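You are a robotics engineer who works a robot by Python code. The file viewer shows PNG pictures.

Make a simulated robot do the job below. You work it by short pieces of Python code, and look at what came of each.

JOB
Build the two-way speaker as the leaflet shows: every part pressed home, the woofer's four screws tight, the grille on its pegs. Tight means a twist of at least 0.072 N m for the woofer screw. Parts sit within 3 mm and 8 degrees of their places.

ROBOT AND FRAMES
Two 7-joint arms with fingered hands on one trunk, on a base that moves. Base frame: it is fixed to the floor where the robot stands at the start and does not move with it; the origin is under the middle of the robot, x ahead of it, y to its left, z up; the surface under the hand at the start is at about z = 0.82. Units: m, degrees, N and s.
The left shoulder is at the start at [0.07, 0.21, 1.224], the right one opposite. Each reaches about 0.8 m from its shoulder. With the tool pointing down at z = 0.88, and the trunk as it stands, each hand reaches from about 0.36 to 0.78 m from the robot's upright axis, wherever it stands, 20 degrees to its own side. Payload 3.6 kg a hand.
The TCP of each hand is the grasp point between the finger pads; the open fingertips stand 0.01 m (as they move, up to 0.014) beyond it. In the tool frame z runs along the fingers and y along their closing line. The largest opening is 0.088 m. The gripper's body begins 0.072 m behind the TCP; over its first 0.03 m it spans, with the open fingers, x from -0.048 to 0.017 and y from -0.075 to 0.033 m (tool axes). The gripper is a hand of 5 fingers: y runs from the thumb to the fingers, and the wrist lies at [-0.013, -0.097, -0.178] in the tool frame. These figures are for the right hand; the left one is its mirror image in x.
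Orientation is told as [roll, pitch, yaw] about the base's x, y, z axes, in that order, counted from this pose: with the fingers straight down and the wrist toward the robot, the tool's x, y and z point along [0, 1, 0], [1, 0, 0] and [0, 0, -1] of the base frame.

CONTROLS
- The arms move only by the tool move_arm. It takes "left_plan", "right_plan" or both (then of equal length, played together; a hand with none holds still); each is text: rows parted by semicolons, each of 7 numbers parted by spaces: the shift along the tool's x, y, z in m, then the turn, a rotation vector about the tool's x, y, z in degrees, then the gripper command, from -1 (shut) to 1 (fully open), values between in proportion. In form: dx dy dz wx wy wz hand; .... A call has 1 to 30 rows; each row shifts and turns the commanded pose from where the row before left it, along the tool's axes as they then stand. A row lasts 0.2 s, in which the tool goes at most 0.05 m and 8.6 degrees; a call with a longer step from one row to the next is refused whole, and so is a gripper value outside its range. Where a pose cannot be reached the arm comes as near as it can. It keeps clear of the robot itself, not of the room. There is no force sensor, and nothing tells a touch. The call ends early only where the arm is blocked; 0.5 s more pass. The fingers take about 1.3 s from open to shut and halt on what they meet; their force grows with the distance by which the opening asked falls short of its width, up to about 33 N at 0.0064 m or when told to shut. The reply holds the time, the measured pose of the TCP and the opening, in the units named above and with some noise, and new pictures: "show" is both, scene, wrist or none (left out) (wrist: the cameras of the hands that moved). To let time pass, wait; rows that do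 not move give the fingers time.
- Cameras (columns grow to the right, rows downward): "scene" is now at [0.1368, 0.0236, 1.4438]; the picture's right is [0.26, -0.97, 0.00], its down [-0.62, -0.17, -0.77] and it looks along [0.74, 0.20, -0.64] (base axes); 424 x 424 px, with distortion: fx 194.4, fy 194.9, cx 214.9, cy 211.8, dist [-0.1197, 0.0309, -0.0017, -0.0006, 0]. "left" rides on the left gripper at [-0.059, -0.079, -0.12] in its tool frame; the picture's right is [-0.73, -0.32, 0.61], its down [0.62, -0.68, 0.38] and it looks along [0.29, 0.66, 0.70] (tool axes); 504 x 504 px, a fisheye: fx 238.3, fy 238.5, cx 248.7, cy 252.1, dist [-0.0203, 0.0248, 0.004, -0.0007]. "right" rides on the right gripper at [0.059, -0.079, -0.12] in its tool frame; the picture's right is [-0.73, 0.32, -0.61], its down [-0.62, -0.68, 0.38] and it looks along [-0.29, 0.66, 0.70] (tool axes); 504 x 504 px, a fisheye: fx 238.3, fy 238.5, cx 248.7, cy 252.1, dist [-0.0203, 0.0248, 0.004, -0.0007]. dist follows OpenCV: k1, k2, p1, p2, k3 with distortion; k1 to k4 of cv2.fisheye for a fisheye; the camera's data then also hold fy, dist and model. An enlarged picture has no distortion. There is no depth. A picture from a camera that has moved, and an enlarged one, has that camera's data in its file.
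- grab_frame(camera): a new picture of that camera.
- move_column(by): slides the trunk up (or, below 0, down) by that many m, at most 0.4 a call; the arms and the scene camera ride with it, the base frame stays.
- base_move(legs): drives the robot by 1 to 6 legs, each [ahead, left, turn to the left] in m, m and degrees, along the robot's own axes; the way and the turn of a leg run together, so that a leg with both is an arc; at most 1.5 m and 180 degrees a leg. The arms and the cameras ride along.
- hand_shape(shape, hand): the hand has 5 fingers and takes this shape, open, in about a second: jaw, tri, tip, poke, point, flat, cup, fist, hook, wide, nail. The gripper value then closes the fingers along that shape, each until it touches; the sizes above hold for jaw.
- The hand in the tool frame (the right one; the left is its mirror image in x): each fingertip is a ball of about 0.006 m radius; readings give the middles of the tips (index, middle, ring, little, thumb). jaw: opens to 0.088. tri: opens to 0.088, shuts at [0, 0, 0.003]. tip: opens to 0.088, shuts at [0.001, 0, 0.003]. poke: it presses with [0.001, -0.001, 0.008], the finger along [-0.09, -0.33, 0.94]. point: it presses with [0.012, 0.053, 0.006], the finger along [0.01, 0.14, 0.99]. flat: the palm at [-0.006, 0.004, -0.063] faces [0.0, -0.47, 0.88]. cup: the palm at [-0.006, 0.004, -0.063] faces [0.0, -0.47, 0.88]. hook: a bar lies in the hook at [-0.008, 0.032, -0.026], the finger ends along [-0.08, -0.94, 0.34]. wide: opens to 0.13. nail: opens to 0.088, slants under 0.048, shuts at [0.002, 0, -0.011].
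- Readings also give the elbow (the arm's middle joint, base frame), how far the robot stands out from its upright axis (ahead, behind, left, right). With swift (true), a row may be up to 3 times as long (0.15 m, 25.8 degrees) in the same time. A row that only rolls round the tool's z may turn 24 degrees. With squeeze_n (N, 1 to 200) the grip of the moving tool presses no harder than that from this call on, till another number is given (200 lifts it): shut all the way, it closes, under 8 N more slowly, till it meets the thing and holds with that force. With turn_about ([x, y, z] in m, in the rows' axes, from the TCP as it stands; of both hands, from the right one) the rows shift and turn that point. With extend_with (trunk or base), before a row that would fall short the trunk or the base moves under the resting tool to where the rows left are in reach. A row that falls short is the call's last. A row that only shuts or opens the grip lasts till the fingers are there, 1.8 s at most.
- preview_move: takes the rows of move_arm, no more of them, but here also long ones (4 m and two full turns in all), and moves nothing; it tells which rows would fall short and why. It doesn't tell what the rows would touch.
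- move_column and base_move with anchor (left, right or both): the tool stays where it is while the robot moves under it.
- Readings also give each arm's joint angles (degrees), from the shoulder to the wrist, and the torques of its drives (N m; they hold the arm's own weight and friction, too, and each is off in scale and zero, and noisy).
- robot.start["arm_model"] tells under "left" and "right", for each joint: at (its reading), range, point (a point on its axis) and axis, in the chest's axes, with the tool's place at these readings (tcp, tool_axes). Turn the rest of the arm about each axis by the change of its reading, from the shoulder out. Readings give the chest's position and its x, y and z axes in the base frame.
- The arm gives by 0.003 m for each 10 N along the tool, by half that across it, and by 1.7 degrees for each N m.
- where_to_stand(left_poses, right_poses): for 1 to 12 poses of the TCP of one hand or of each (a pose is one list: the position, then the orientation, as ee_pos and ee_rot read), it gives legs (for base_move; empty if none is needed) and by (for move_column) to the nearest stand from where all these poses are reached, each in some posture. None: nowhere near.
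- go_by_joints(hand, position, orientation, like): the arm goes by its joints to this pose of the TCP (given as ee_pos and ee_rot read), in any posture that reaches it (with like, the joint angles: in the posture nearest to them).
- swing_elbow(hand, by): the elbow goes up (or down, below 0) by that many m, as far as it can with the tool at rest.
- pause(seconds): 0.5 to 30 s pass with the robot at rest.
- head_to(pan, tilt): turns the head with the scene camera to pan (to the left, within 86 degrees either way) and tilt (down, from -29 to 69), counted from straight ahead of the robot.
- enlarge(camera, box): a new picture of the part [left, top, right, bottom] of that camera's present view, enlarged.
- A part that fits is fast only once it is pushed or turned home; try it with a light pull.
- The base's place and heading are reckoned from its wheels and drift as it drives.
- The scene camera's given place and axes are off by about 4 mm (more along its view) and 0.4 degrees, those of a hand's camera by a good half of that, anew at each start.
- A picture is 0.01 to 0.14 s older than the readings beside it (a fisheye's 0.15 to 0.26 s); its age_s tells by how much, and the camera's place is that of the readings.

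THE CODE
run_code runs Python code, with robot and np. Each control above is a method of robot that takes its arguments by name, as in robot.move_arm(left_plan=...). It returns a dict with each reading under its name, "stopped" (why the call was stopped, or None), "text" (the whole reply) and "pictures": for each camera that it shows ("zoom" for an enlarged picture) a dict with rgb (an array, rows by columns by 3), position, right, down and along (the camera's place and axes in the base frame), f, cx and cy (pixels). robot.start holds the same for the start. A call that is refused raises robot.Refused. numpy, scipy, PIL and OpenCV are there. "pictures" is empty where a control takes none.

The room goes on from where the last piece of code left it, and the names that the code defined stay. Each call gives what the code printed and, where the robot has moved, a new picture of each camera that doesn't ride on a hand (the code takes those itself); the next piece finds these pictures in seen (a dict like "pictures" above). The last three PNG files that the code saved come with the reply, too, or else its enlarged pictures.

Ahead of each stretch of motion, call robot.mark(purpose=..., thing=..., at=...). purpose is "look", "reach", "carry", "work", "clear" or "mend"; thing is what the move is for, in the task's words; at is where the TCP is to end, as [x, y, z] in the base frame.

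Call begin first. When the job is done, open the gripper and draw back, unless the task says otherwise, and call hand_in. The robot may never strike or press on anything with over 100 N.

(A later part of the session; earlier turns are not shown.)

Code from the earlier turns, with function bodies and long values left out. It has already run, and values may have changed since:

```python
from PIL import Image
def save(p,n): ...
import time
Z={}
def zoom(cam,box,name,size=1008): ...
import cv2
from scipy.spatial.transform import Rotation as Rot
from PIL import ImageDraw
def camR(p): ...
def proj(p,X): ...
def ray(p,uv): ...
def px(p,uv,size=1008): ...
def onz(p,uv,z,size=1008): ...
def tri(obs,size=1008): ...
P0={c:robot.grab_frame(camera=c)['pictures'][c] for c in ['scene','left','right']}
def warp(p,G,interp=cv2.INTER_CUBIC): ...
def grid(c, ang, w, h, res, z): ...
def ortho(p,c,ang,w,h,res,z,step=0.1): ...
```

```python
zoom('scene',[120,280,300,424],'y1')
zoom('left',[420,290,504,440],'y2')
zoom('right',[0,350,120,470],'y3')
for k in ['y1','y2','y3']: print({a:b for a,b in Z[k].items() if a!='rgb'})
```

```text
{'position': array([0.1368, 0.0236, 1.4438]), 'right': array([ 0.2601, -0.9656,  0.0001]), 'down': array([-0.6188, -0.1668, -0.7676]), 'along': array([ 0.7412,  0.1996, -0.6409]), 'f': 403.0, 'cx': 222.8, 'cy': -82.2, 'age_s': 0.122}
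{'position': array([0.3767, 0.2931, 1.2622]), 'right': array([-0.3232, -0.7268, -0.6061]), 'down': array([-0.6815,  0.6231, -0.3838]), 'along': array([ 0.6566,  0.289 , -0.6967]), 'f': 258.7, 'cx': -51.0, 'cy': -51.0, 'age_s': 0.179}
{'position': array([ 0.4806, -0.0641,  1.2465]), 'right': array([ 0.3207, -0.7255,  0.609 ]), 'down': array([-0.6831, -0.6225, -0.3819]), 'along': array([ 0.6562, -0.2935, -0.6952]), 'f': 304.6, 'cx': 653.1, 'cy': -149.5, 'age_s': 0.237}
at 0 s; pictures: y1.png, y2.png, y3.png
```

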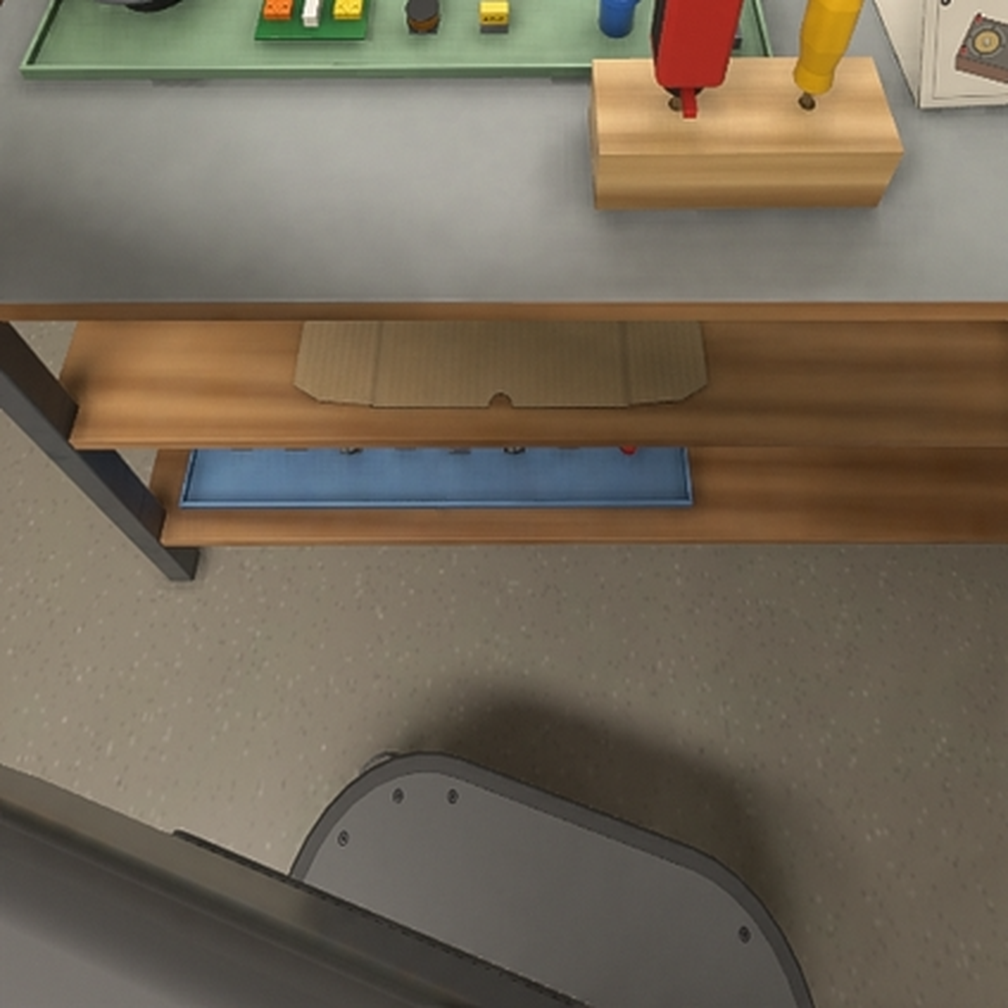

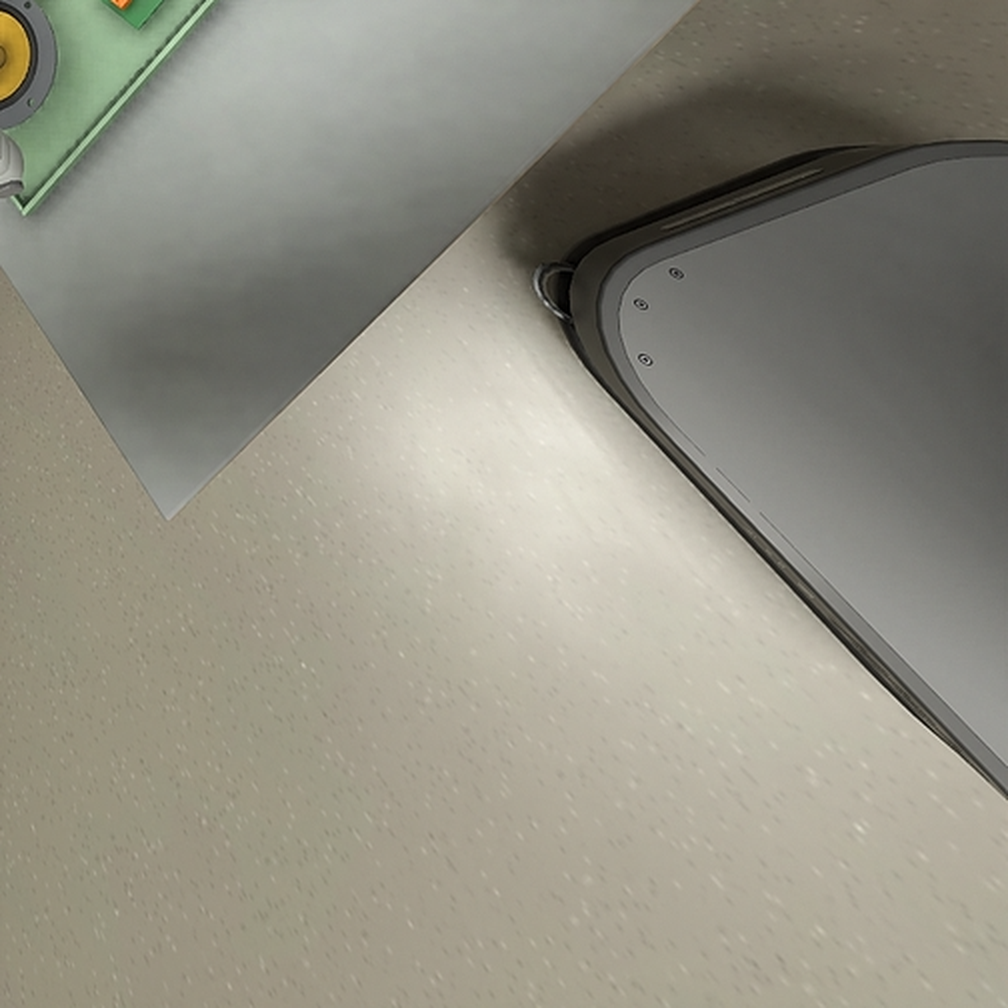

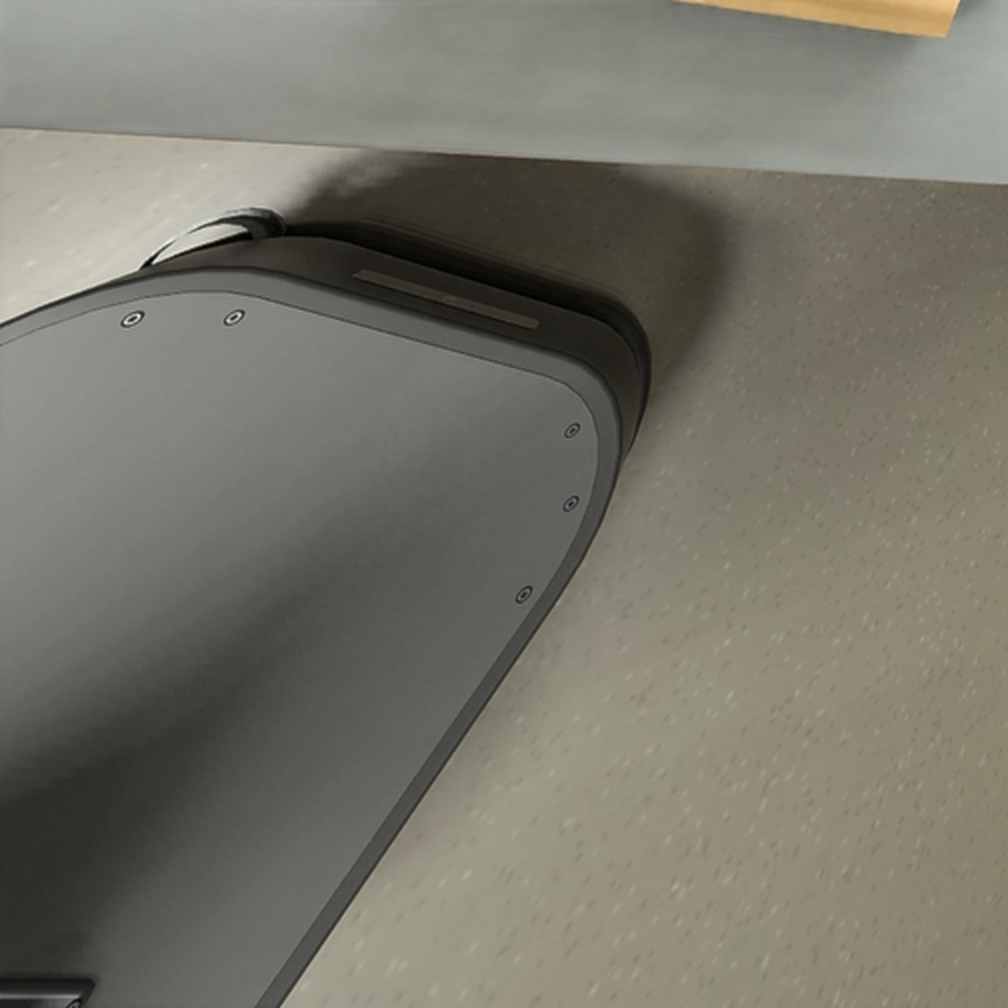

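```python
a15=np.radians(15.2); nT=np.array([np.cos(a15),np.sin(a15),0]); lT=np.array([-np.sin(a15),np.cos(a15),0])
def T_(X): X=np.asarray(X); return np.array([X@nT,X@lT,X[2]])
s1=tri([(Z['y1'],(452,796)),(Z['y2'],(676,272)),(Z['y3'],(234,317))]);print('deck screw',s1)
s2=tri([(Z['y1'],(398,795)),(Z['y2'],(640,304)),(Z['y3'],(133,319))]);print('deck screw',s2)
s3=tri([(Z['y1'],(744,933)),(Z['y3'],(572,430))]);print('deck screw',s3)
zd=s1[0][2]
for uv in [(430,752),(560,795),(700,852),(770,920),(340,800),(292,872)]: print('deck edge',onz(Z['y1'],uv,zd-0.005))
for uv in [(170,580),(194,580),(198,550)]: print('leg',T_(onz(Z['y1'],uv,0)))
for uv in [(100,302),(900,302)]: print('table edge',T_(onz(Z['y1'],uv,0.817)))
for z in [0.1,0.13,0.16,0.2]: print('low shelf',T_(onz(Z['y1'],(162,543),z)))
for z in [0.4,0.45,0.5]: print('mid shelf',T_(onz(Z['y1'],(72,445),z)))
print('tray front',T_(onz(Z['y1'],(24,76),0.817)),T_(onz(Z['y1'],(580,76),0.817)))
print('block',T_(onz(Z['y1'],(595,208),0.817)),T_(onz(Z['y1'],(878,207),0.817)))
print('table corner',T_(onz(Z['y2'],(167,519),0.817)))
for X in [(0.8381,-0.0612,0.91),(0.9586,0.025,0.91),(0.735,-0.1031,1.083)]: print(T_(X))
print('cab near right top',T_(onz(Z['z4'],(693,231),0.912)),'far right',T_(onz(Z['z4'],(341,419),0.912)),'near left',T_(onz(Z['z4'],(497,678),0.912)),'far left',T_(onz(Z['z4'],(160,791),0.912)))
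r=robot.where_to_stand(left_poses=[[1.0,-0.19,0.86,0,0,0],[0.93,-0.06,0.9,0,0,0]]);print(r['text'])
```

```text
deck screw (array([0.2037, 0.1052, 0.2499]), array([6.7135, 1.9422, 4.9286]))
deck screw (array([0.1914, 0.1509, 0.2479]), array([6.7192, 1.3993, 5.3978]))
deck screw (array([ 0.191 , -0.1458,  0.2456]), array([4.8719, 4.8719]))
deck edge [0.2246 0.1401 0.2449]
deck edge [0.2288 0.0215 0.2449]
deck edge [ 0.2269 -0.1009  0.2449]
deck edge [ 0.2042 -0.1608  0.2449]
deck edge [0.176  0.2056 0.2449]
deck edge [0.1268 0.2273 0.2449]
leg [0.4245 0.4166 0.    ]
leg [0.4244 0.3879 0.    ]
leg [0.4534 0.3908 0.    ]
table edge [0.4014 0.2573 0.817 ]
table edge [ 0.4004 -0.2465  0.817 ]
low shelf [0.4381 0.4055 0.1   ]
low shelf [0.4314 0.3961 0.13  ]
low shelf [0.4247 0.3868 0.16  ]
low shelf [0.4158 0.3743 0.2   ]
mid shelf [0.4465 0.419  0.4   ]
mid shelf [0.4317 0.3983 0.45  ]
mid shelf [0.417  0.3776 0.5   ]
tray front [0.5676 0.3721 0.817 ] [ 0.5667 -0.0519  0.817 ]
block [ 0.4622 -0.0577  0.817 ] [ 0.4625 -0.2501  0.817 ]
table corner [0.3968 0.4026 0.817 ]
[ 0.7927 -0.2788  0.91  ]
[ 0.9316 -0.2272  0.91  ]
[ 0.6823 -0.2922  1.083 ]
cab near right top [ 0.8703 -0.5162  0.912 ] far right [ 1.011  -0.4717  0.912 ] near left [ 0.7917 -0.2748  0.912 ] far left [ 0.9347 -0.2305  0.912 ]
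legs: [[0.225, -0.375, 0.0], [0.0, 0.0, -30.0]]
by: -0.1
at 0 s; pictures: scene
```

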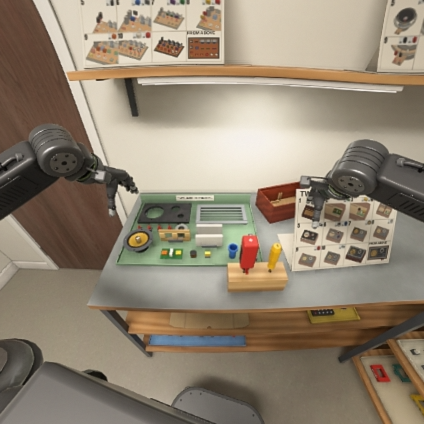

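```python
AM=robot.start['arm_model']
R0=np.array([[0,1,0],[1,0,0],[0,0,-1.]]).T
def Rof(rpy): return Rot.from_euler('xyz',rpy,degrees=True).as_matrix()@R0
def rpyof(R): return Rot.from_matrix(R@R0.T).as_euler('xyz',degrees=True)
def rodr(a,t):
    K=np.array([[0,-a[2],a[1]],[a[2],0,-a[0]],[-a[1],a[0],0]]); return np.eye(3)+np.sin(t)*K+(1-np.cos(t))*K@K
for h in AM:
    m=AM[h]; m['A']=np.array(m['axis'])/np.linalg.norm(m['axis'],axis=1)[:,None]; m['P']=np.array(m['point']); m['q0']=np.array(m['at']); m['rg']=np.array(m['range'])
    U,_,Vt=np.linalg.svd(np.array(m['tool_axes']).T); m['Rt']=U@Vt
def fk(h,q,full=False):
    m=AM[h]; R=np.eye(3); t=np.zeros(3); pts=[]; axs=[]
    for i in range(7):
        pts.append(R@m['P'][i]+t); axs.append(R@m['A'][i])
        Ri=rodr(m['A'][i],np.radians(q[i]-m['q0'][i])); ti=m['P'][i]-Ri@m['P'][i]
        t=R@ti+t; R=R@Ri
    p=R@np.array(m['tcp'])+t
    return (p,R@m['Rt'],np.array(pts),np.array(axs)) if full else (p,R@m['Rt'])
def ik(h,p,R,q0=None,margin=2,it=80):
    m=AM[h]; q=np.array(m['q0'] if q0 is None else q0,float); lo=m['rg'][:,0]+margin; hi=m['rg'][:,1]-margin; mid=(lo+hi)/2; hw=(hi-lo)/2
    q=np.clip(q,lo,hi)
    for k in range(it):
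        pp,RR,pts,axs=fk(h,q,True)
        e=np.r_[p-pp,0.2*Rot.from_matrix(R@RR.T).as_rotvec()]
        J=np.vstack([np.cross(axs,pp-pts).T,0.2*axs.T])
        u=(q-mid)/hw
        w=np.ones(7)
        for _ in range(3):
            Jw=J*w; Ji=Jw.T@np.linalg.inv(Jw@Jw.T+1e-4*np.eye(6)); dq=w*(Ji@e)
            if k<it-20: dq+=w*((np.eye(7)-Ji@Jw)@(-0.15*u**5))
            bad=((q>=hi-1e-6)&(dq>0))|((q<=lo+1e-6)&(dq<0))
            if not bad.any(): break
            w[bad]=0
        s=np.abs(dq).max(); 
        if s>0.3: dq*=0.3/s
        q=np.clip(q+np.degrees(dq),lo,hi)
        if k>25 and s<1e-4: break
    pp,RR,pts,axs=fk(h,q,True)
    return q,np.linalg.norm(p-pp)+0.2*np.linalg.norm(Rot.from_matrix(R@RR.T).as_rotvec()),pts
for h in AM:
    P=AM[h]['P']; print(h,np.linalg.norm(P[3]-P[1]),np.linalg.norm(P[5]-P[3]),np.linalg.norm(P[5]-AM[h]['tcp']))
zoom('scene',[70,155,145,230],'h1')
zoom('left',[150,180,330,400],'h2')
zoom('right',[180,180,360,400],'h3');
```

```text
left 0.30814754582829307 0.29264615152091095 0.20285531789923578
right 0.3081910770934162 0.29270104202069386 0.2029550935552
at 0 s; pictures: h1.png, h2.png, h3.png
```

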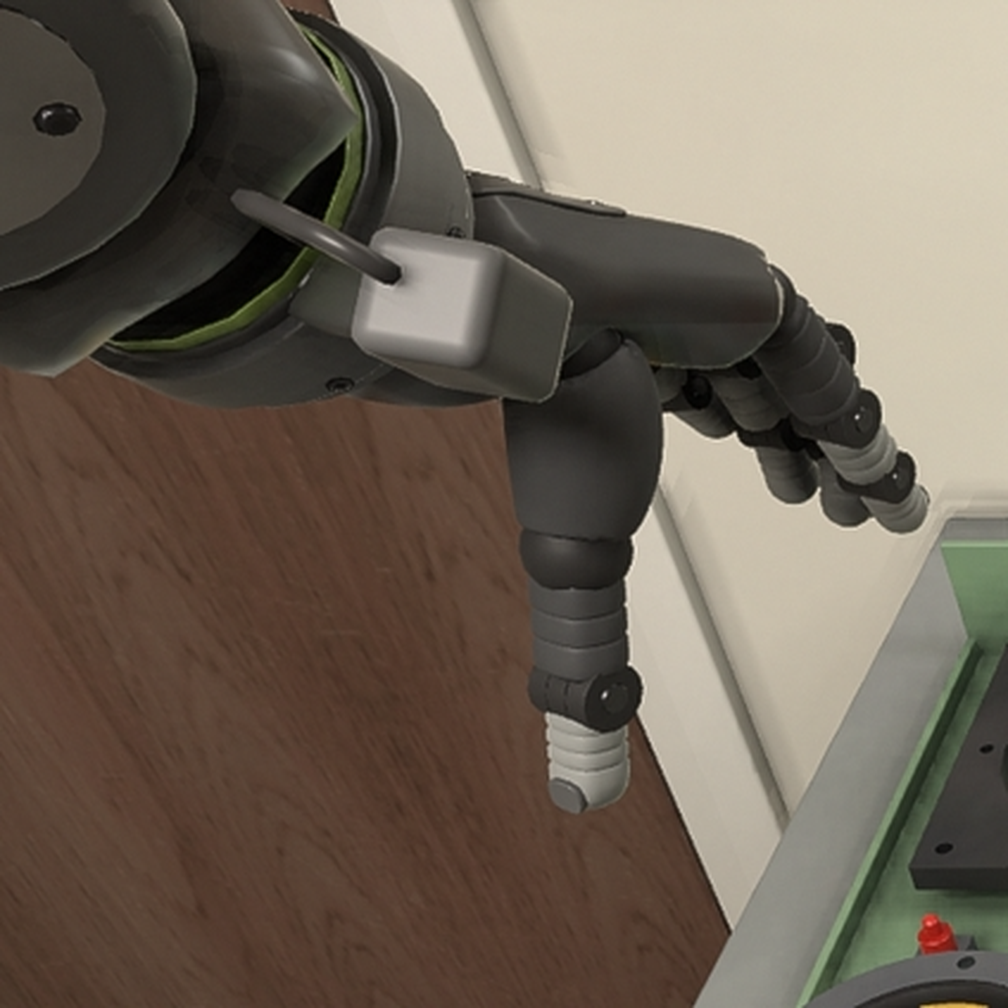

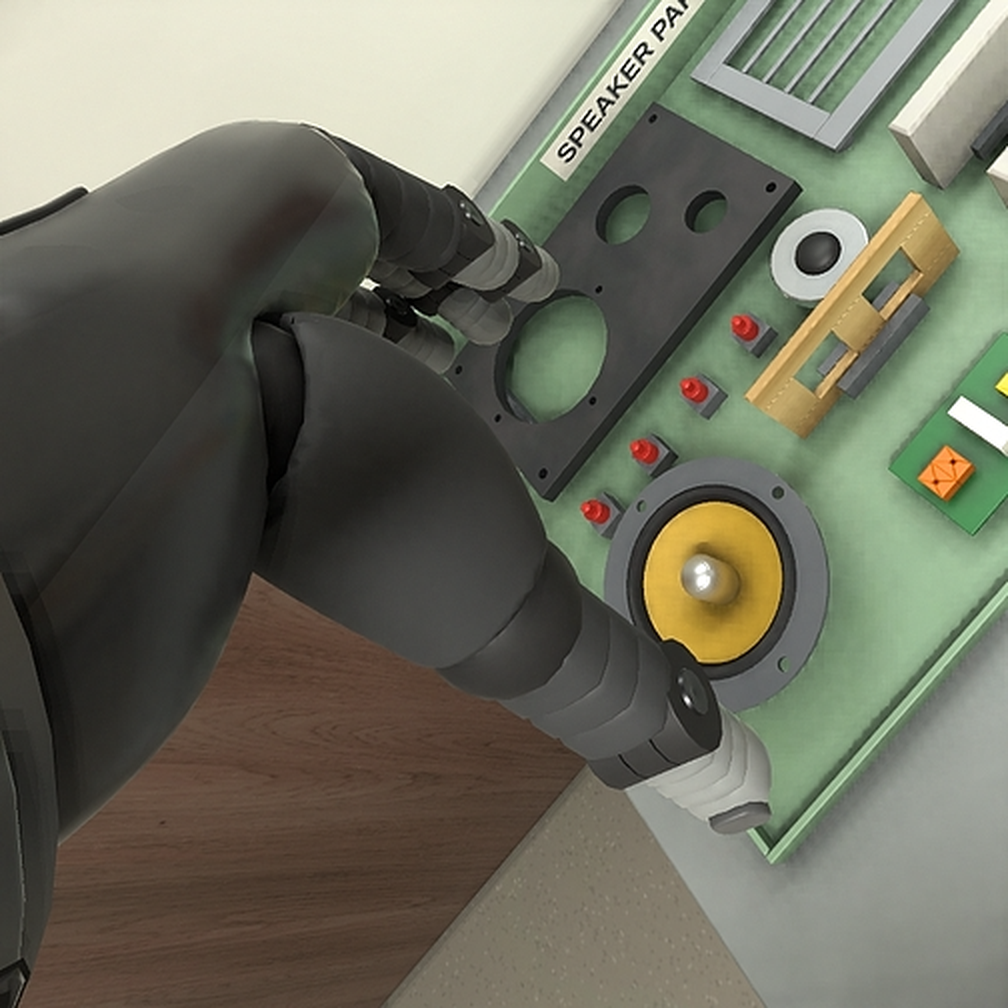

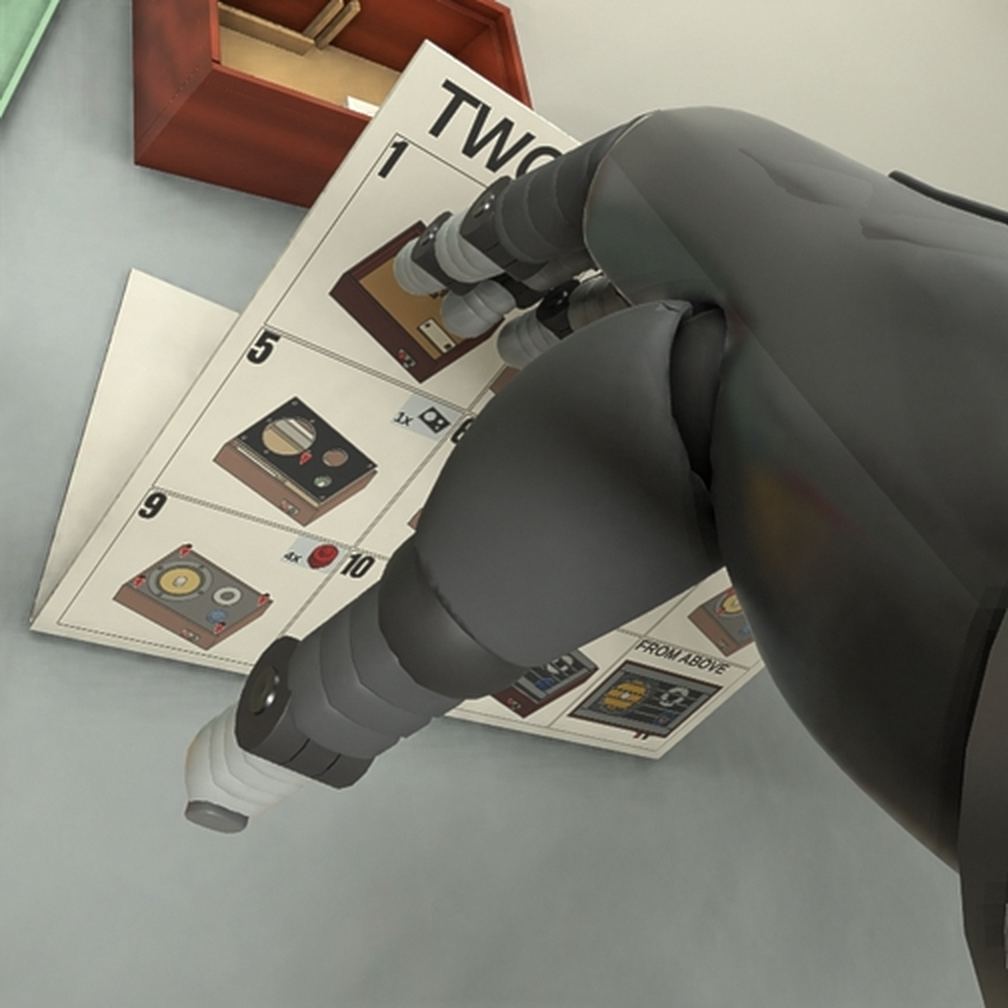

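```python
TA=15.2
def Rz(d): return Rot.from_euler('z',d,degrees=True).as_matrix()
RT=Rz(TA)
def W(n,l,z): return RT@np.array([n,l,z],float)
def Rtab(yaw,pitch=0,roll=0):
    # table-frame yaw; pitch>0: fingers point forward (toward finger side); roll about closing line
    return Rz(TA+yaw)@Rot.from_euler('y',-pitch,degrees=True).as_matrix()@Rot.from_euler('x',roll,degrees=True).as_matrix()@R0
def tochest(stand,p,R):
    n,l,hd,z=stand; Rc=Rz(TA+hd); return Rc.T@(p-W(n,l,z)),Rc.T@R
seeds={'left':[AM['left']['q0'],[20,30,-20,80,60,-40,0],[40,20,0,60,0,0,0]],'right':[[57,83,-35,122,76,-80,37],[20,30,-20,80,60,-40,0],[40,20,0,60,0,0,0]]}
def reach(h,stand,p,R):
    pc,Rc=tochest(stand,p,R); best=None
    for s in seeds[h]:
        q,e,pts=ik(h,pc,Rc,s)
        if best is None or e<best[1]: best=(q,e,pts)
        if e<5e-4: break
    q,e,pts=best; n,l,hd,z=stand
    return q,e,(pts@Rz(hd).T+np.array([n,l,z]))
t0=time.time()
pg=W(0.863,-0.255,0.88)
for st in [(0.15,-0.3,0,1.12),(0.15,-0.3,0,1.05),(0.12,-0.15,-20,1.12),(0.12,-0.25,-20,1.12),(0.1,-0.1,-35,1.12),(0.1,-0.2,-35,1.12),(0.1,-0.2,-35,1.22),(0.1,-0.1,-45,1.12)]:
    for pit in [0,30]:
        q,e,pts=reach('left',st,pg,Rtab(-70,pit)); print(st,pit,q.round(0),round(e,4),pts[3].round(2),pts[5].round(2))
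print(time.time()-t0)
```

```text
(0.15, -0.3, 0, 1.12) 0 [ 82.  -5. -58.   4.  91. -68. -70.] 0.0344 [ 0.52 -0.14  1.1 ] [ 0.81 -0.16  1.05]
(0.15, -0.3, 0, 1.12) 30 [ 77.   3. -96.   6. -14.  64.  86.] 0.0142 [ 0.52 -0.1   1.05] [ 0.8  -0.09  0.99]
(0.15, -0.3, 0, 1.05) 0 [ 89.  -5. -62.   4.  95. -73. -66.] 0.0302 [ 0.52 -0.14  1.06] [ 0.81 -0.16  1.05]
(0.15, -0.3, 0, 1.05) 30 [ 84.   6. -92.  11. -21.  64.  94.] 0.0016 [ 0.52 -0.09  1.02] [ 0.81 -0.09  0.99]
(0.12, -0.15, -20, 1.12) 0 [ 82.   6. -62.   9.  93. -62. -57.] 0.019 [ 0.54 -0.07  1.09] [ 0.82 -0.16  1.05]
(0.12, -0.15, -20, 1.12) 30 [ 62.  18. -32.  35.  96. -53. -69.] 0.0 [0.54 0.   1.  ] [ 0.82 -0.09  0.99]
(0.12, -0.25, -20, 1.12) 0 [ 78.  23. -61.  25.  94. -67. -57.] 0.0 [ 0.56 -0.09  1.07] [ 0.84 -0.16  1.06]
(0.12, -0.25, -20, 1.12) 30 [ 57.  30. -30.  43. 102. -59. -71.] 0.0 [ 0.53 -0.03  0.99] [ 0.82 -0.09  0.99]
(0.1, -0.1, -35, 1.12) 0 [ 79.  20. -43.  11.  75. -64. -55.] 0.0013 [ 0.56 -0.07  1.09] [ 0.84 -0.16  1.06]
(0.1, -0.1, -35, 1.12) 30 [ 53.  34. -27.  48.  95. -48. -61.] 0.0 [0.55 0.04 0.98] [ 0.82 -0.09  0.99]
(0.1, -0.2, -35, 1.12) 0 [ 73.  45. -63.  43.  97. -63. -46.] 0.0 [ 0.58 -0.04  1.06] [ 0.84 -0.16  1.06]
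(0.1, -0.2, -35, 1.12) 30 [ 44.  45. -20.  55. 103. -54. -64.] 0.0 [0.54 0.01 0.98] [ 0.82 -0.09  0.99]
(0.1, -0.2, -35, 1.22) 0 [ 64.  34. -47.  24.  89. -59. -61.] 0.0002 [ 0.57 -0.08  1.12] [ 0.84 -0.16  1.06]
(0.1, -0.2, -35, 1.22) 30 [ 44.  34. -11.  33. 101. -57. -86.] 0.0 [ 0.54 -0.04  1.06] [ 0.82 -0.09  0.99]
(0.1, -0.1, -45, 1.12) 0 [ 70.  49. -60.  46.  92. -60. -37.] 0.0 [0.6  0.   1.06] [ 0.84 -0.16  1.06]
(0.1, -0.1, -45, 1.12) 30 [ 38.  49. -18.  61.  99. -46. -55.] 0.0 [0.56 0.06 0.97] [ 0.82 -0.09  0.99]
0.8543186187744141
at 0 s; pictures: none, as the robot has not moved
```

```python
S0=robot.start
pL=np.array(S0['left_ee_pos']); RL=Rof(S0['left_ee_rot'])
for nm,a,b in [('pip',(863,415),(468,212)),('dip',(903,473),(522,243)),('ip',(614,695),(690,692)),('mcp',(780,305),(350,190)),('th mcp',(576,555),(520,620)),('idx tip',(903,512),(533,277)),('th tip',(590,785),(745,790))]:
    X,e=tri([(Z['h1'],a),(Z['h2'],b)]); print(nm,RL.T@(X-pL),e)
zoom('right',[175,135,295,235],'y3')
zoom('scene',[250,170,320,235],'y2')
for uv in [(421,668),(481,649),(528,537),(469,558),(454,647),(492,561)]: print(T_(onz(Z['z4'],uv,0.837)))
```

```text
pip [-0.0209  0.0265 -0.0422] [4.4866 4.4866]
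dip [-0.0194  0.0339 -0.0234] [4.3582 4.3582]
ip [-0.0176 -0.0498 -0.0314] [1.4402 1.4402]
mcp [-0.0175  0.0174 -0.0686] [7.625 7.625]
th mcp [-0.022  -0.0493 -0.0638] [1.3295 1.3295]
idx tip [-0.0138  0.0371 -0.0113] [3.5148 3.5148]
th tip [-0.0098 -0.056  -0.0124] [1.7243 1.7243]
[ 0.9175 -0.3873  0.837 ]
[ 0.8896 -0.394   0.837 ]
[ 0.9146 -0.4664  0.837 ]
[ 0.9423 -0.4607  0.837 ]
[ 0.907  -0.3984  0.837 ]
[ 0.9256 -0.4547  0.837 ]
at 0 s; pictures: y3.png, y2.png
```

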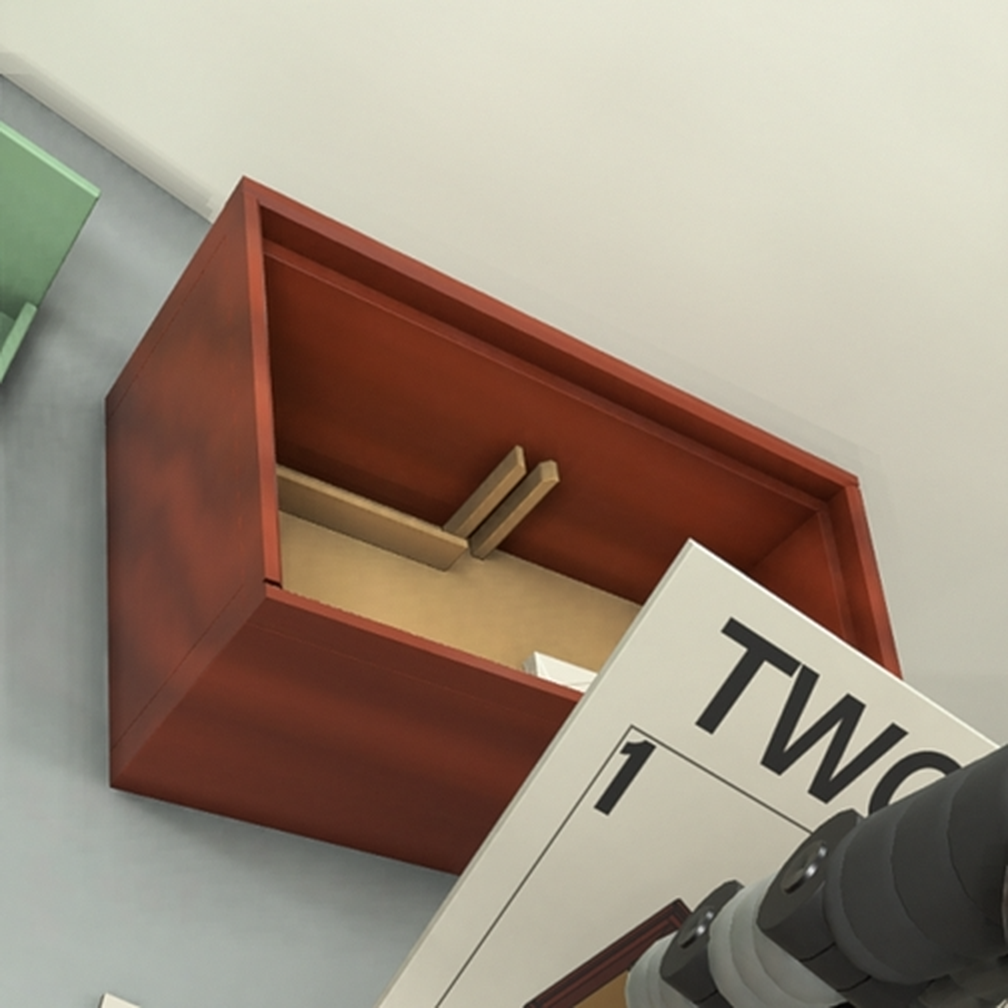

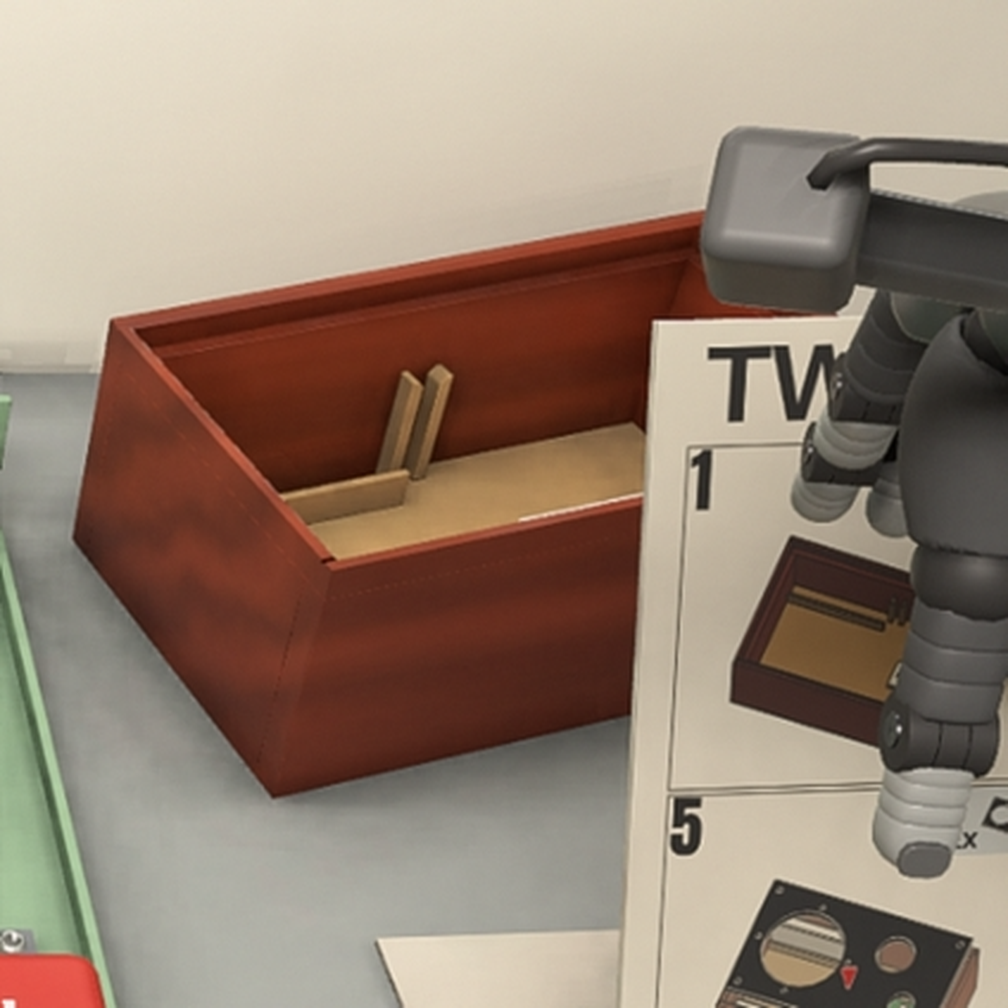

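```python
def tiles(cam,x0,y0,x1,y1,s):
    out=[]
    for x in np.arange(x0,x1-s*0.2,s*0.8):
        for y in np.arange(y0,y1-s*0.2,s*0.8):
            N=424 if cam=='scene' else 504
            xx=min(x,N-s); yy=min(y,N-s)
            out.append(robot.enlarge(camera=cam,box=[int(xx),int(yy),int(xx+s),int(yy+s)])['pictures']['zoom'])
    return out
TRAY0={'scene':tiles('scene',112,188,292,296,70),'left':tiles('left',220,120,470,390,84),'right':tiles('right',0,70,190,370,84)}
Image.fromarray(TRAY0['scene'][0]['rgb']).save('t.png')
K=[('left',(0.606,0.151,0.84),-90),('left',(0.606,0.151,0.84),0),('right',(0.606,0.151,0.84),90),('right',(0.604,0.012,0.84),0),('right',(0.604,0.012,0.84),90),('left',(0.604,0.012,0.84),-90),
   ('left',(0.693,0.148,0.87),0),('right',(0.693,0.148,0.87),0),('right',(0.728,0.01,0.87),0),('left',(0.85,0.21,0.84),-90),('left',(0.85,0.21,0.84),0),('right',(0.85,-0.05,0.84),0),('left',(0.75,0.33,0.84),0),('right',(0.70,-0.17,0.84),0),
   ('left',(0.47,0.08,0.85),-90),('left',(0.47,0.08,0.85),0),('right',(0.47,0.08,0.85),0),('right',(0.47,0.08,0.85),90),('left',(0.48,0.15,0.88),-90),('right',(0.48,0.15,0.88),90),('left',(0.43,0.21,0.88),0),('right',(0.43,0.21,0.88),0),('left',(0.48,0.2,1.0),0),('right',(0.48,0.2,1.12),0),('right',(0.49,-0.11,1.1),0),('right',(0.49,-0.11,1.1),90),('right',(0.48,0.2,1.12),90)]
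sts=[(0.06,0.1,0,1.22),(0.06,0.1,0,1.14),(0.1,0.1,0,1.22),(0.1,0.1,0,1.14),(0.14,0.1,0,1.22),(0.14,0.1,0,1.14)]
for h,p,y in K:
    print(h,p,y,[round(reach(h,s,W(*p),Rtab(y))[1]*1000) for s in sts])
```

```text
left (0.606, 0.151, 0.84) -90 [0, 0, 0, 0, 0, 0]
left (0.606, 0.151, 0.84) 0 [0, 0, 0, 0, 0, 0]
right (0.606, 0.151, 0.84) 90 [0, 0, 0, 0, 0, 0]
right (0.604, 0.012, 0.84) 0 [0, 0, 0, 0, 0, 0]
right (0.604, 0.012, 0.84) 90 [0, 0, 0, 0, 0, 0]
left (0.604, 0.012, 0.84) -90 [0, 0, 0, 0, 0, 0]
left (0.693, 0.148, 0.87) 0 [0, 0, 0, 0, 0, 0]
right (0.693, 0.148, 0.87) 0 [0, 0, 0, 0, 0, 0]
right (0.728, 0.01, 0.87) 0 [0, 0, 0, 0, 0, 0]
left (0.85, 0.21, 0.84) -90 [169, 153, 129, 107, 92, 67]
left (0.85, 0.21, 0.84) 0 [71, 46, 28, 5, 0, 0]
right (0.85, -0.05, 0.84) 0 [63, 41, 23, 0, 0, 0]
left (0.75, 0.33, 0.84) 0 [0, 0, 0, 0, 0, 0]
right (0.7, -0.17, 0.84) 0 [0, 0, 0, 0, 0, 0]
left (0.47, 0.08, 0.85) -90 [0, 0, 0, 0, 0, 0]
left (0.47, 0.08, 0.85) 0 [0, 0, 0, 0, 0, 0]
right (0.47, 0.08, 0.85) 0 [0, 0, 0, 0, 0, 0]
right (0.47, 0.08, 0.85) 90 [0, 0, 0, 0, 0, 0]
left (0.48, 0.15, 0.88) -90 [0, 0, 0, 0, 0, 0]
right (0.48, 0.15, 0.88) 90 [0, 0, 0, 0, 0, 0]
left (0.43, 0.21, 0.88) 0 [0, 13, 2, 52, 33, 86]
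right (0.43, 0.21, 0.88) 0 [0, 0, 0, 0, 9, 0]
left (0.48, 0.2, 1.0) 0 [0, 0, 10, 11, 48, 46]
right (0.48, 0.2, 1.12) 0 [0, 0, 0, 0, 0, 0]
right (0.49, -0.11, 1.1) 0 [0, 0, 17, 0, 55, 18]
right (0.49, -0.11, 1.1) 90 [0, 0, 0, 0, 0, 0]
right (0.48, 0.2, 1.12) 90 [0, 0, 0, 0, 0, 0]
at 0 s; pictures: t.png
```

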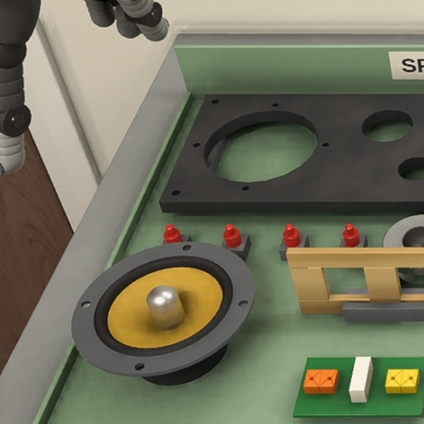

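```python
for st in [(0.08,-0.08,-42,1.22),(0.08,-0.08,-42,1.15),(0.09,-0.15,-42,1.22),(0.09,-0.15,-42,1.15),(0.1,-0.2,-42,1.22),(0.1,-0.12,-50,1.22),(0.1,-0.12,-50,1.17)]:
    for p in [(0.863,-0.255,0.866),(0.863,-0.255,0.98)]:
        q,e,pts=reach('left',st,W(*p),Rtab(-70,16)); print(st,p[2],q.round(0),round(e,4),pts[1].round(2),pts[3].round(2),pts[5].round(2))
for st in [(0.06,0.1,0,1.22)]:
    for p in [(0.48,0.27,0.866),(0.48,0.27,0.98),(0.48,0.32,0.866)]:
        q,e,pts=reach('left',st,W(*p),Rtab(-90,16)); print(st,p,q.round(0),round(e,4),pts[1].round(2),pts[3].round(2),pts[5].round(2))
r=robot.grab_frame(camera='scene'); print(r.keys())
print(np.array([robot.grab_frame(camera='scene').get('left_ee_pos',[0]) for i in range(5)]))
r=robot.preview_move(left_plan='0 0 0.01 0 0 0 1'); print(r['text'],r.keys())
```

```text
(0.08, -0.08, -42, 1.22) 0.866 [ 67.  27. -95.   4. -17.  48.  94.] 0.0145 [0.27 0.03 1.22] [ 0.54 -0.06  1.11] [ 0.81 -0.11  1.01]
(0.08, -0.08, -42, 1.22) 0.98 [ 63.  40. -39.  38.  91. -54. -52.] 0.0 [0.27 0.03 1.22] [0.56 0.01 1.13] [ 0.83 -0.12  1.12]
(0.08, -0.08, -42, 1.15) 0.866 [ 61.  35. -34.  30.  91. -52. -61.] 0.0 [0.27 0.03 1.15] [ 0.56 -0.01  1.05] [ 0.83 -0.12  1.01]
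(0.08, -0.08, -42, 1.15) 0.98 [ 71.  44. -47.  44.  93. -57. -44.] 0.0 [0.27 0.03 1.15] [0.57 0.02 1.09] [ 0.83 -0.12  1.12]
(0.09, -0.15, -42, 1.22) 0.866 [ 49.  39. -26.  32.  96. -52. -71.] 0.0 [ 0.28 -0.04  1.22] [ 0.55 -0.04  1.08] [ 0.83 -0.12  1.01]
(0.09, -0.15, -42, 1.22) 0.98 [ 53.  52. -38.  53.  98. -54. -49.] 0.0 [ 0.28 -0.04  1.22] [0.57 0.02 1.12] [ 0.83 -0.12  1.12]
(0.09, -0.15, -42, 1.15) 0.866 [ 50.  48. -34.  48.  97. -52. -56.] 0.0 [ 0.28 -0.04  1.15] [0.56 0.   1.03] [ 0.83 -0.12  1.01]
(0.09, -0.15, -42, 1.15) 0.98 [ 63.  57. -45.  57.  99. -57. -42.] 0.0 [ 0.28 -0.04  1.15] [0.57 0.03 1.09] [ 0.83 -0.12  1.12]
(0.1, -0.2, -42, 1.22) 0.866 [ 39.  47. -23.  44. 100. -52. -69.] 0.0 [ 0.29 -0.09  1.22] [ 0.55 -0.03  1.07] [ 0.83 -0.12  1.01]
(0.1, -0.2, -42, 1.22) 0.98 [ 45.  60. -33.  61. 103. -54. -51.] 0.0 [ 0.29 -0.09  1.22] [0.56 0.01 1.12] [ 0.83 -0.12  1.12]
(0.1, -0.12, -50, 1.22) 0.866 [ 34.  50. -22.  48.  99. -46. -61.] 0.0 [ 0.3  -0.04  1.22] [0.57 0.01 1.07] [ 0.83 -0.12  1.01]
(0.1, -0.12, -50, 1.22) 0.98 [ 41.  64. -32.  64. 100. -48. -43.] 0.0 [ 0.3  -0.04  1.22] [0.58 0.05 1.12] [ 0.83 -0.12  1.12]
(0.1, -0.12, -50, 1.17) 0.866 [ 35.  57. -26.  57. 100. -46. -52.] 0.0 [ 0.3  -0.04  1.17] [0.58 0.03 1.04] [ 0.83 -0.12  1.01]
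(0.1, -0.12, -50, 1.17) 0.98 [ 48.  67. -36.  67. 100. -52. -38.] 0.0 [ 0.3  -0.04  1.17] [0.59 0.05 1.1 ] [ 0.83 -0.12  1.12]
(0.06, 0.1, 0, 1.22) (0.48, 0.27, 0.866) [ 33.  57. -53.  99. 112. -57. -76.] 0.0 [0.13 0.31 1.22] [0.24 0.55 1.07] [0.49 0.41 1.01]
(0.06, 0.1, 0, 1.22) (0.48, 0.27, 0.98) [ 47.  64. -55. 110. 117. -60. -63.] 0.0 [0.13 0.31 1.22] [0.25 0.58 1.13] [0.49 0.41 1.12]
(0.06, 0.1, 0, 1.22) (0.48, 0.32, 0.866) [ 31.  61. -51.  95. 118. -61. -84.] 0.0 [0.13 0.31 1.22] [0.23 0.57 1.09] [0.49 0.46 1.01]
dict_keys(['stopped', 'text', 'taken', 'pictures'])
[[0]
 [0]
 [0]
 [0]
 [0]]
every row is in reach
left fingertips at the last pose, as now bent (base frame): [[0.503, 0.346, 1.13], [0.504, 0.36, 1.129], [0.504, 0.374, 1.132], [0.502, 0.387, 1.148], [0.404, 0.351, 1.131]] dict_keys(['stopped', 'text', 'every row is in reach', 'left fingertips at the last pose, as now bent (base frame)', 'pictures'])
at 0 s; pictures: scene
```

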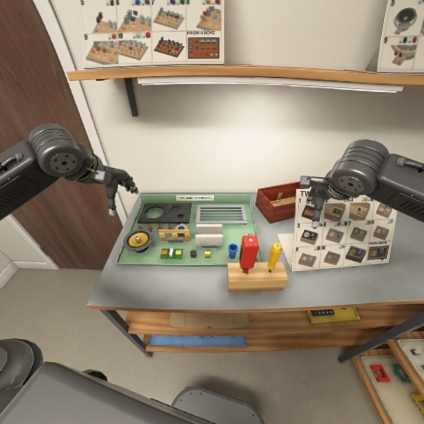

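```python
from scipy.spatial.transform import Slerp
ST={'last':robot.start}
CMD={}; GR={'left':1.0,'right':1.0}
def meas(h,r=None):
    r=r or ST['last']; return np.array(r[h+'_ee_pos'],float),Rof(r[h+'_ee_rot'])
def sync(hs=('left','right')):
    for h in hs: CMD[h]=meas(h)
sync()
def gw(w): return float(np.clip(w/0.044-1,-1,1))
def show(r=None,hs=('left','right')):
    r=r or ST['last']
    if r.get('stopped'): print('STOPPED',r['stopped'])
    for h in hs:
        p,R=meas(h,r); e=(p-CMD[h][0])@RT*1000; er=np.degrees(Rot.from_matrix(R@CMD[h][1].T).as_rotvec())@RT
        print(h,'T',T_(p),'err mm',e.round(1),'deg',er.round(1),'w',r[h+'_width'],'q',np.round(r[h+'_joint angles']).astype(int),'elb',T_(r[h+'_elbow']).round(2))
def stand_now():
    x,y,hd=ST['last']['robot x, y, heading']; t=T_([x,y,0]); return (t[0],t[1],hd-TA,ST['last']['chest position'][2])
def leg_to(n,l,hd,frm=None):
    n0,l0,h0=(frm or stand_now())[:3]; d=Rz(-h0)@np.array([n-n0,l-l0,0]); th=np.radians(hd-h0)
    if abs(th)>1e-4:
        V=np.array([[np.sin(th),-(1-np.cos(th))],[1-np.cos(th),np.sin(th)]])/th; a=np.linalg.solve(V,d[:2])
    else: a=d[:2]
    return [float(a[0]),float(a[1]),float(hd-h0)]
def drive(*stands,**kw):
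    legs=[];f=stand_now()
    for s in stands: legs.append(leg_to(*s,frm=f)); f=s
    r=robot.base_move(legs=legs,**kw); ST['last']=r; sync(); print('stand',np.round(stand_now(),4)); show(); return r
def densify(h,way,blend):
    # way: list of (p,R,grip); corners rounded
    pts=[(CMD[h][0],CMD[h][1],GR[h])]
    for w in way:
        p=pts[-1][0] if w[0] is None else np.array(w[0],float); R=pts[-1][1] if len(w)<2 or w[1] is None else w[1]; g=pts[-1][2] if len(w)<3 or w[2] is None else w[2]
        pts.append((p,R,g))
    def mix(a,b,t): return (a[0]+(b[0]-a[0])*t, Rot.from_rotvec(Rot.from_matrix(b[1]@a[1].T).as_rotvec()*t).as_matrix()@a[1], a[2]+(b[2]-a[2])*t)
    out=[pts[0]]; cur=pts[0]
    for i in range(1,len(pts)):
        if i<len(pts)-1 and blend>0:
            L1=np.linalg.norm(pts[i][0]-pts[i-1][0]); L2=np.linalg.norm(pts[i+1][0]-pts[i][0])
            a=mix(pts[i],pts[i-1],min(0.5,blend/max(L1,1e-6))); b=mix(pts[i],pts[i+1],min(0.5,blend/max(L2,1e-6)))
            out+=[mix(cur,a,t) for t in np.linspace(0,1,12)[1:]]
            out+=[mix(mix(a,pts[i],t),mix(pts[i],b,t),t) for t in np.linspace(0,1,12)[1:]]; cur=b
        else:
            out+=[mix(cur,pts[i],t) for t in np.linspace(0,1,12)[1:]]; cur=pts[i]
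    return out,mix
def cost(out,v,w):
    c=[0]
    for a,b in zip(out[:-1],out[1:]):
        c.append(c[-1]+max(np.linalg.norm(b[0]-a[0])/v,np.degrees(np.linalg.norm(Rot.from_matrix(b[1]@a[1].T).as_rotvec()))/w,abs(b[2]-a[2])/0.35,1e-6))
    return np.array(c)
def prof(n):
    k=np.arange(n)+0.5; sp=np.minimum(1,np.minimum(k/1.5,(n-k)/2.0)); return np.cumsum(sp)/sp.sum(),sp.sum()
def mkrows(h,poses):
    p,R=CMD[h]; rows=[]
    for q in poses:
        d=np.round(R.T@(q[0]-p),6); w=np.round(np.degrees(Rot.from_matrix(R.T@q[1]).as_rotvec()),4)
        rows.append(' '.join('%.6f'%x for x in d)+' '+' '.join('%.4f'%x for x in w)+' %.4f'%np.clip(q[2],-1,1))
        p=p+R@d; R=R@Rot.from_rotvec(np.radians(w)).as_matrix()
    return rows
def plan(left=None,right=None,v=0.035,w=7.5,blend=0.04,n=None):
    D={}
    for h,way in (('left',left),('right',right)):
        if way is not None:
            out,mix=densify(h,way,blend); D[h]=(out,cost(out,v,w))
    need=max(c[-1] for _,c in D.values()); N=n or 1
    while prof(N)[1]<need: N+=1
    s=prof(N)[0]; PS={}
    for h,(out,c) in D.items():
        PS[h]=[]
        for t in s*c[-1]:
            i=min(np.searchsorted(c,t),len(c)-1); i=max(i,1); PS[h].append(mix(out[i-1],out[i],np.clip((t-c[i-1])/(c[i]-c[i-1]),0,1)))
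    return PS
def play(PS,check=True,dry=False,quiet=False,**kw):
    N=len(next(iter(PS.values()))); r=None
    for i in range(0,N,30):
        args={h+'_plan':';'.join(mkrows(h,ps[i:i+30])) for h,ps in PS.items()}
        if check or dry:
            pv=robot.preview_move(**args)
            if dry: print(N,'rows',pv['text']); return
            if 'every row is in reach' not in pv['text']: print(pv['text']); raise RuntimeError('not in reach')
        r=robot.move_arm(**args,**kw); ST['last']=r
        for h,ps in PS.items():
            q=ps[min(i+30,N)-1]; CMD[h]=(q[0],q[1]); GR[h]=q[2]
        if r.get('stopped'): print(r['text']); show(r); raise RuntimeError('stopped')
    if not quiet: show(r,tuple(PS))
    return r
def go(left=None,right=None,v=0.035,w=7.5,blend=0.04,n=None,**kw): return play(plan(left,right,v,w,blend,n),**kw)
def grip(h,g,**kw): return play({h:[(CMD[h][0],CMD[h][1],g)]},check=False,**kw)
def mark(purpose,thing,at): robot.mark(purpose=purpose,thing=thing,at=[float(x) for x in at])
mark('reach','cabinet',W(0.863,-0.255,0.866))
r=drive((0.095,-0.135,-47))
print(r['text'])
```

```text
stand [  0.0931  -0.1362 -46.3      1.2239]
left T [ 0.6613 -0.2204  1.1407] err mm [0. 0. 0.] deg [0. 0. 0.] w 0.0878 q [ 57  83 -35 123  76 -81  37] elb [0.55 0.13 1.22]
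right T [ 0.3895 -0.6248  1.1237] err mm [0. 0. 0.] deg [0. 0. 0.] w 0.0875 q [100  41 -88 106  66 -81  67] elb [ 0.03 -0.63  1.27]
time_s: 2.4
left_ee_pos: [0.696, -0.0393, 1.1407]
left_ee_rot: [-0.1, 0.3, -31.1]
left_width: 0.0878
left_shape: jaw
left_fingertips: [[-0.0047, 0.0492, 0.0019], [0.0087, 0.0494, 0.003], [0.0234, 0.0497, -0.0004], [0.0358, 0.0479, -0.0163], [0.0, -0.0497, 0.0013]]
left_joint angles: [57.1, 83.4, -35.4, 122.7, 76.4, -80.7, 36.9]
left_joint torques: [6.75, 5.95, 5.96, -0.56, -0.11, 0.44, 0.06]
left_elbow: [0.4959, 0.2704, 1.215]
right_ee_pos: [0.5397, -0.5008, 1.1237]
right_ee_rot: [-0.1, 0.1, -31.2]
right_width: 0.0875
right_shape: jaw
right_fingertips: [[0.0044, 0.049, 0.0028], [-0.0088, 0.0504, 0.0033], [-0.023, 0.0499, 0.0006], [-0.0358, 0.0484, -0.0163], [-0.0008, -0.0503, 0.0014]]
right_joint angles: [100.1, 41.0, -88.0, 106.4, 66.0, -81.0, 67.0]
right_joint torques: [13.02, -0.56, 6.12, -1.0, -0.49, 0.14, 0.08]
right_elbow: [0.1954, -0.6009, 1.2688]
trunk travel left (down, up): [-0.759, 0.181]
robot x, y, heading: [0.1255, -0.107, -31.1]
stands out: [0.625, 0.267, 0.582, 0.452]
chest position: [0.1269, -0.1054, 1.2239]
chest axes: [[0.8562, -0.5166, -0.0031], [0.5166, 0.8562, -0.0003], [0.0028, -0.0014, 1.0]]
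head pan, tilt: [15.1, 39.7]
at 2 s; pictures: scene
```

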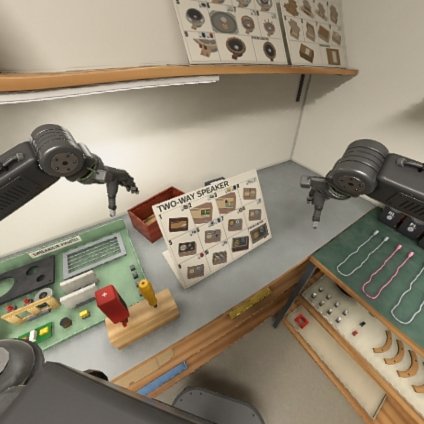

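```python
zoom('scene',[195,165,265,235],'a1')
zoom('scene',[120,175,190,245],'a2')
p=robot.grab_frame(camera='left')['pictures']['left']; Z['a3']=p; Image.fromarray(p['rgb']).resize((1008,1008),Image.LANCZOS).save('a3.png')
```

```text
at 2 s; pictures: a1.png, a2.png, a3.png
```

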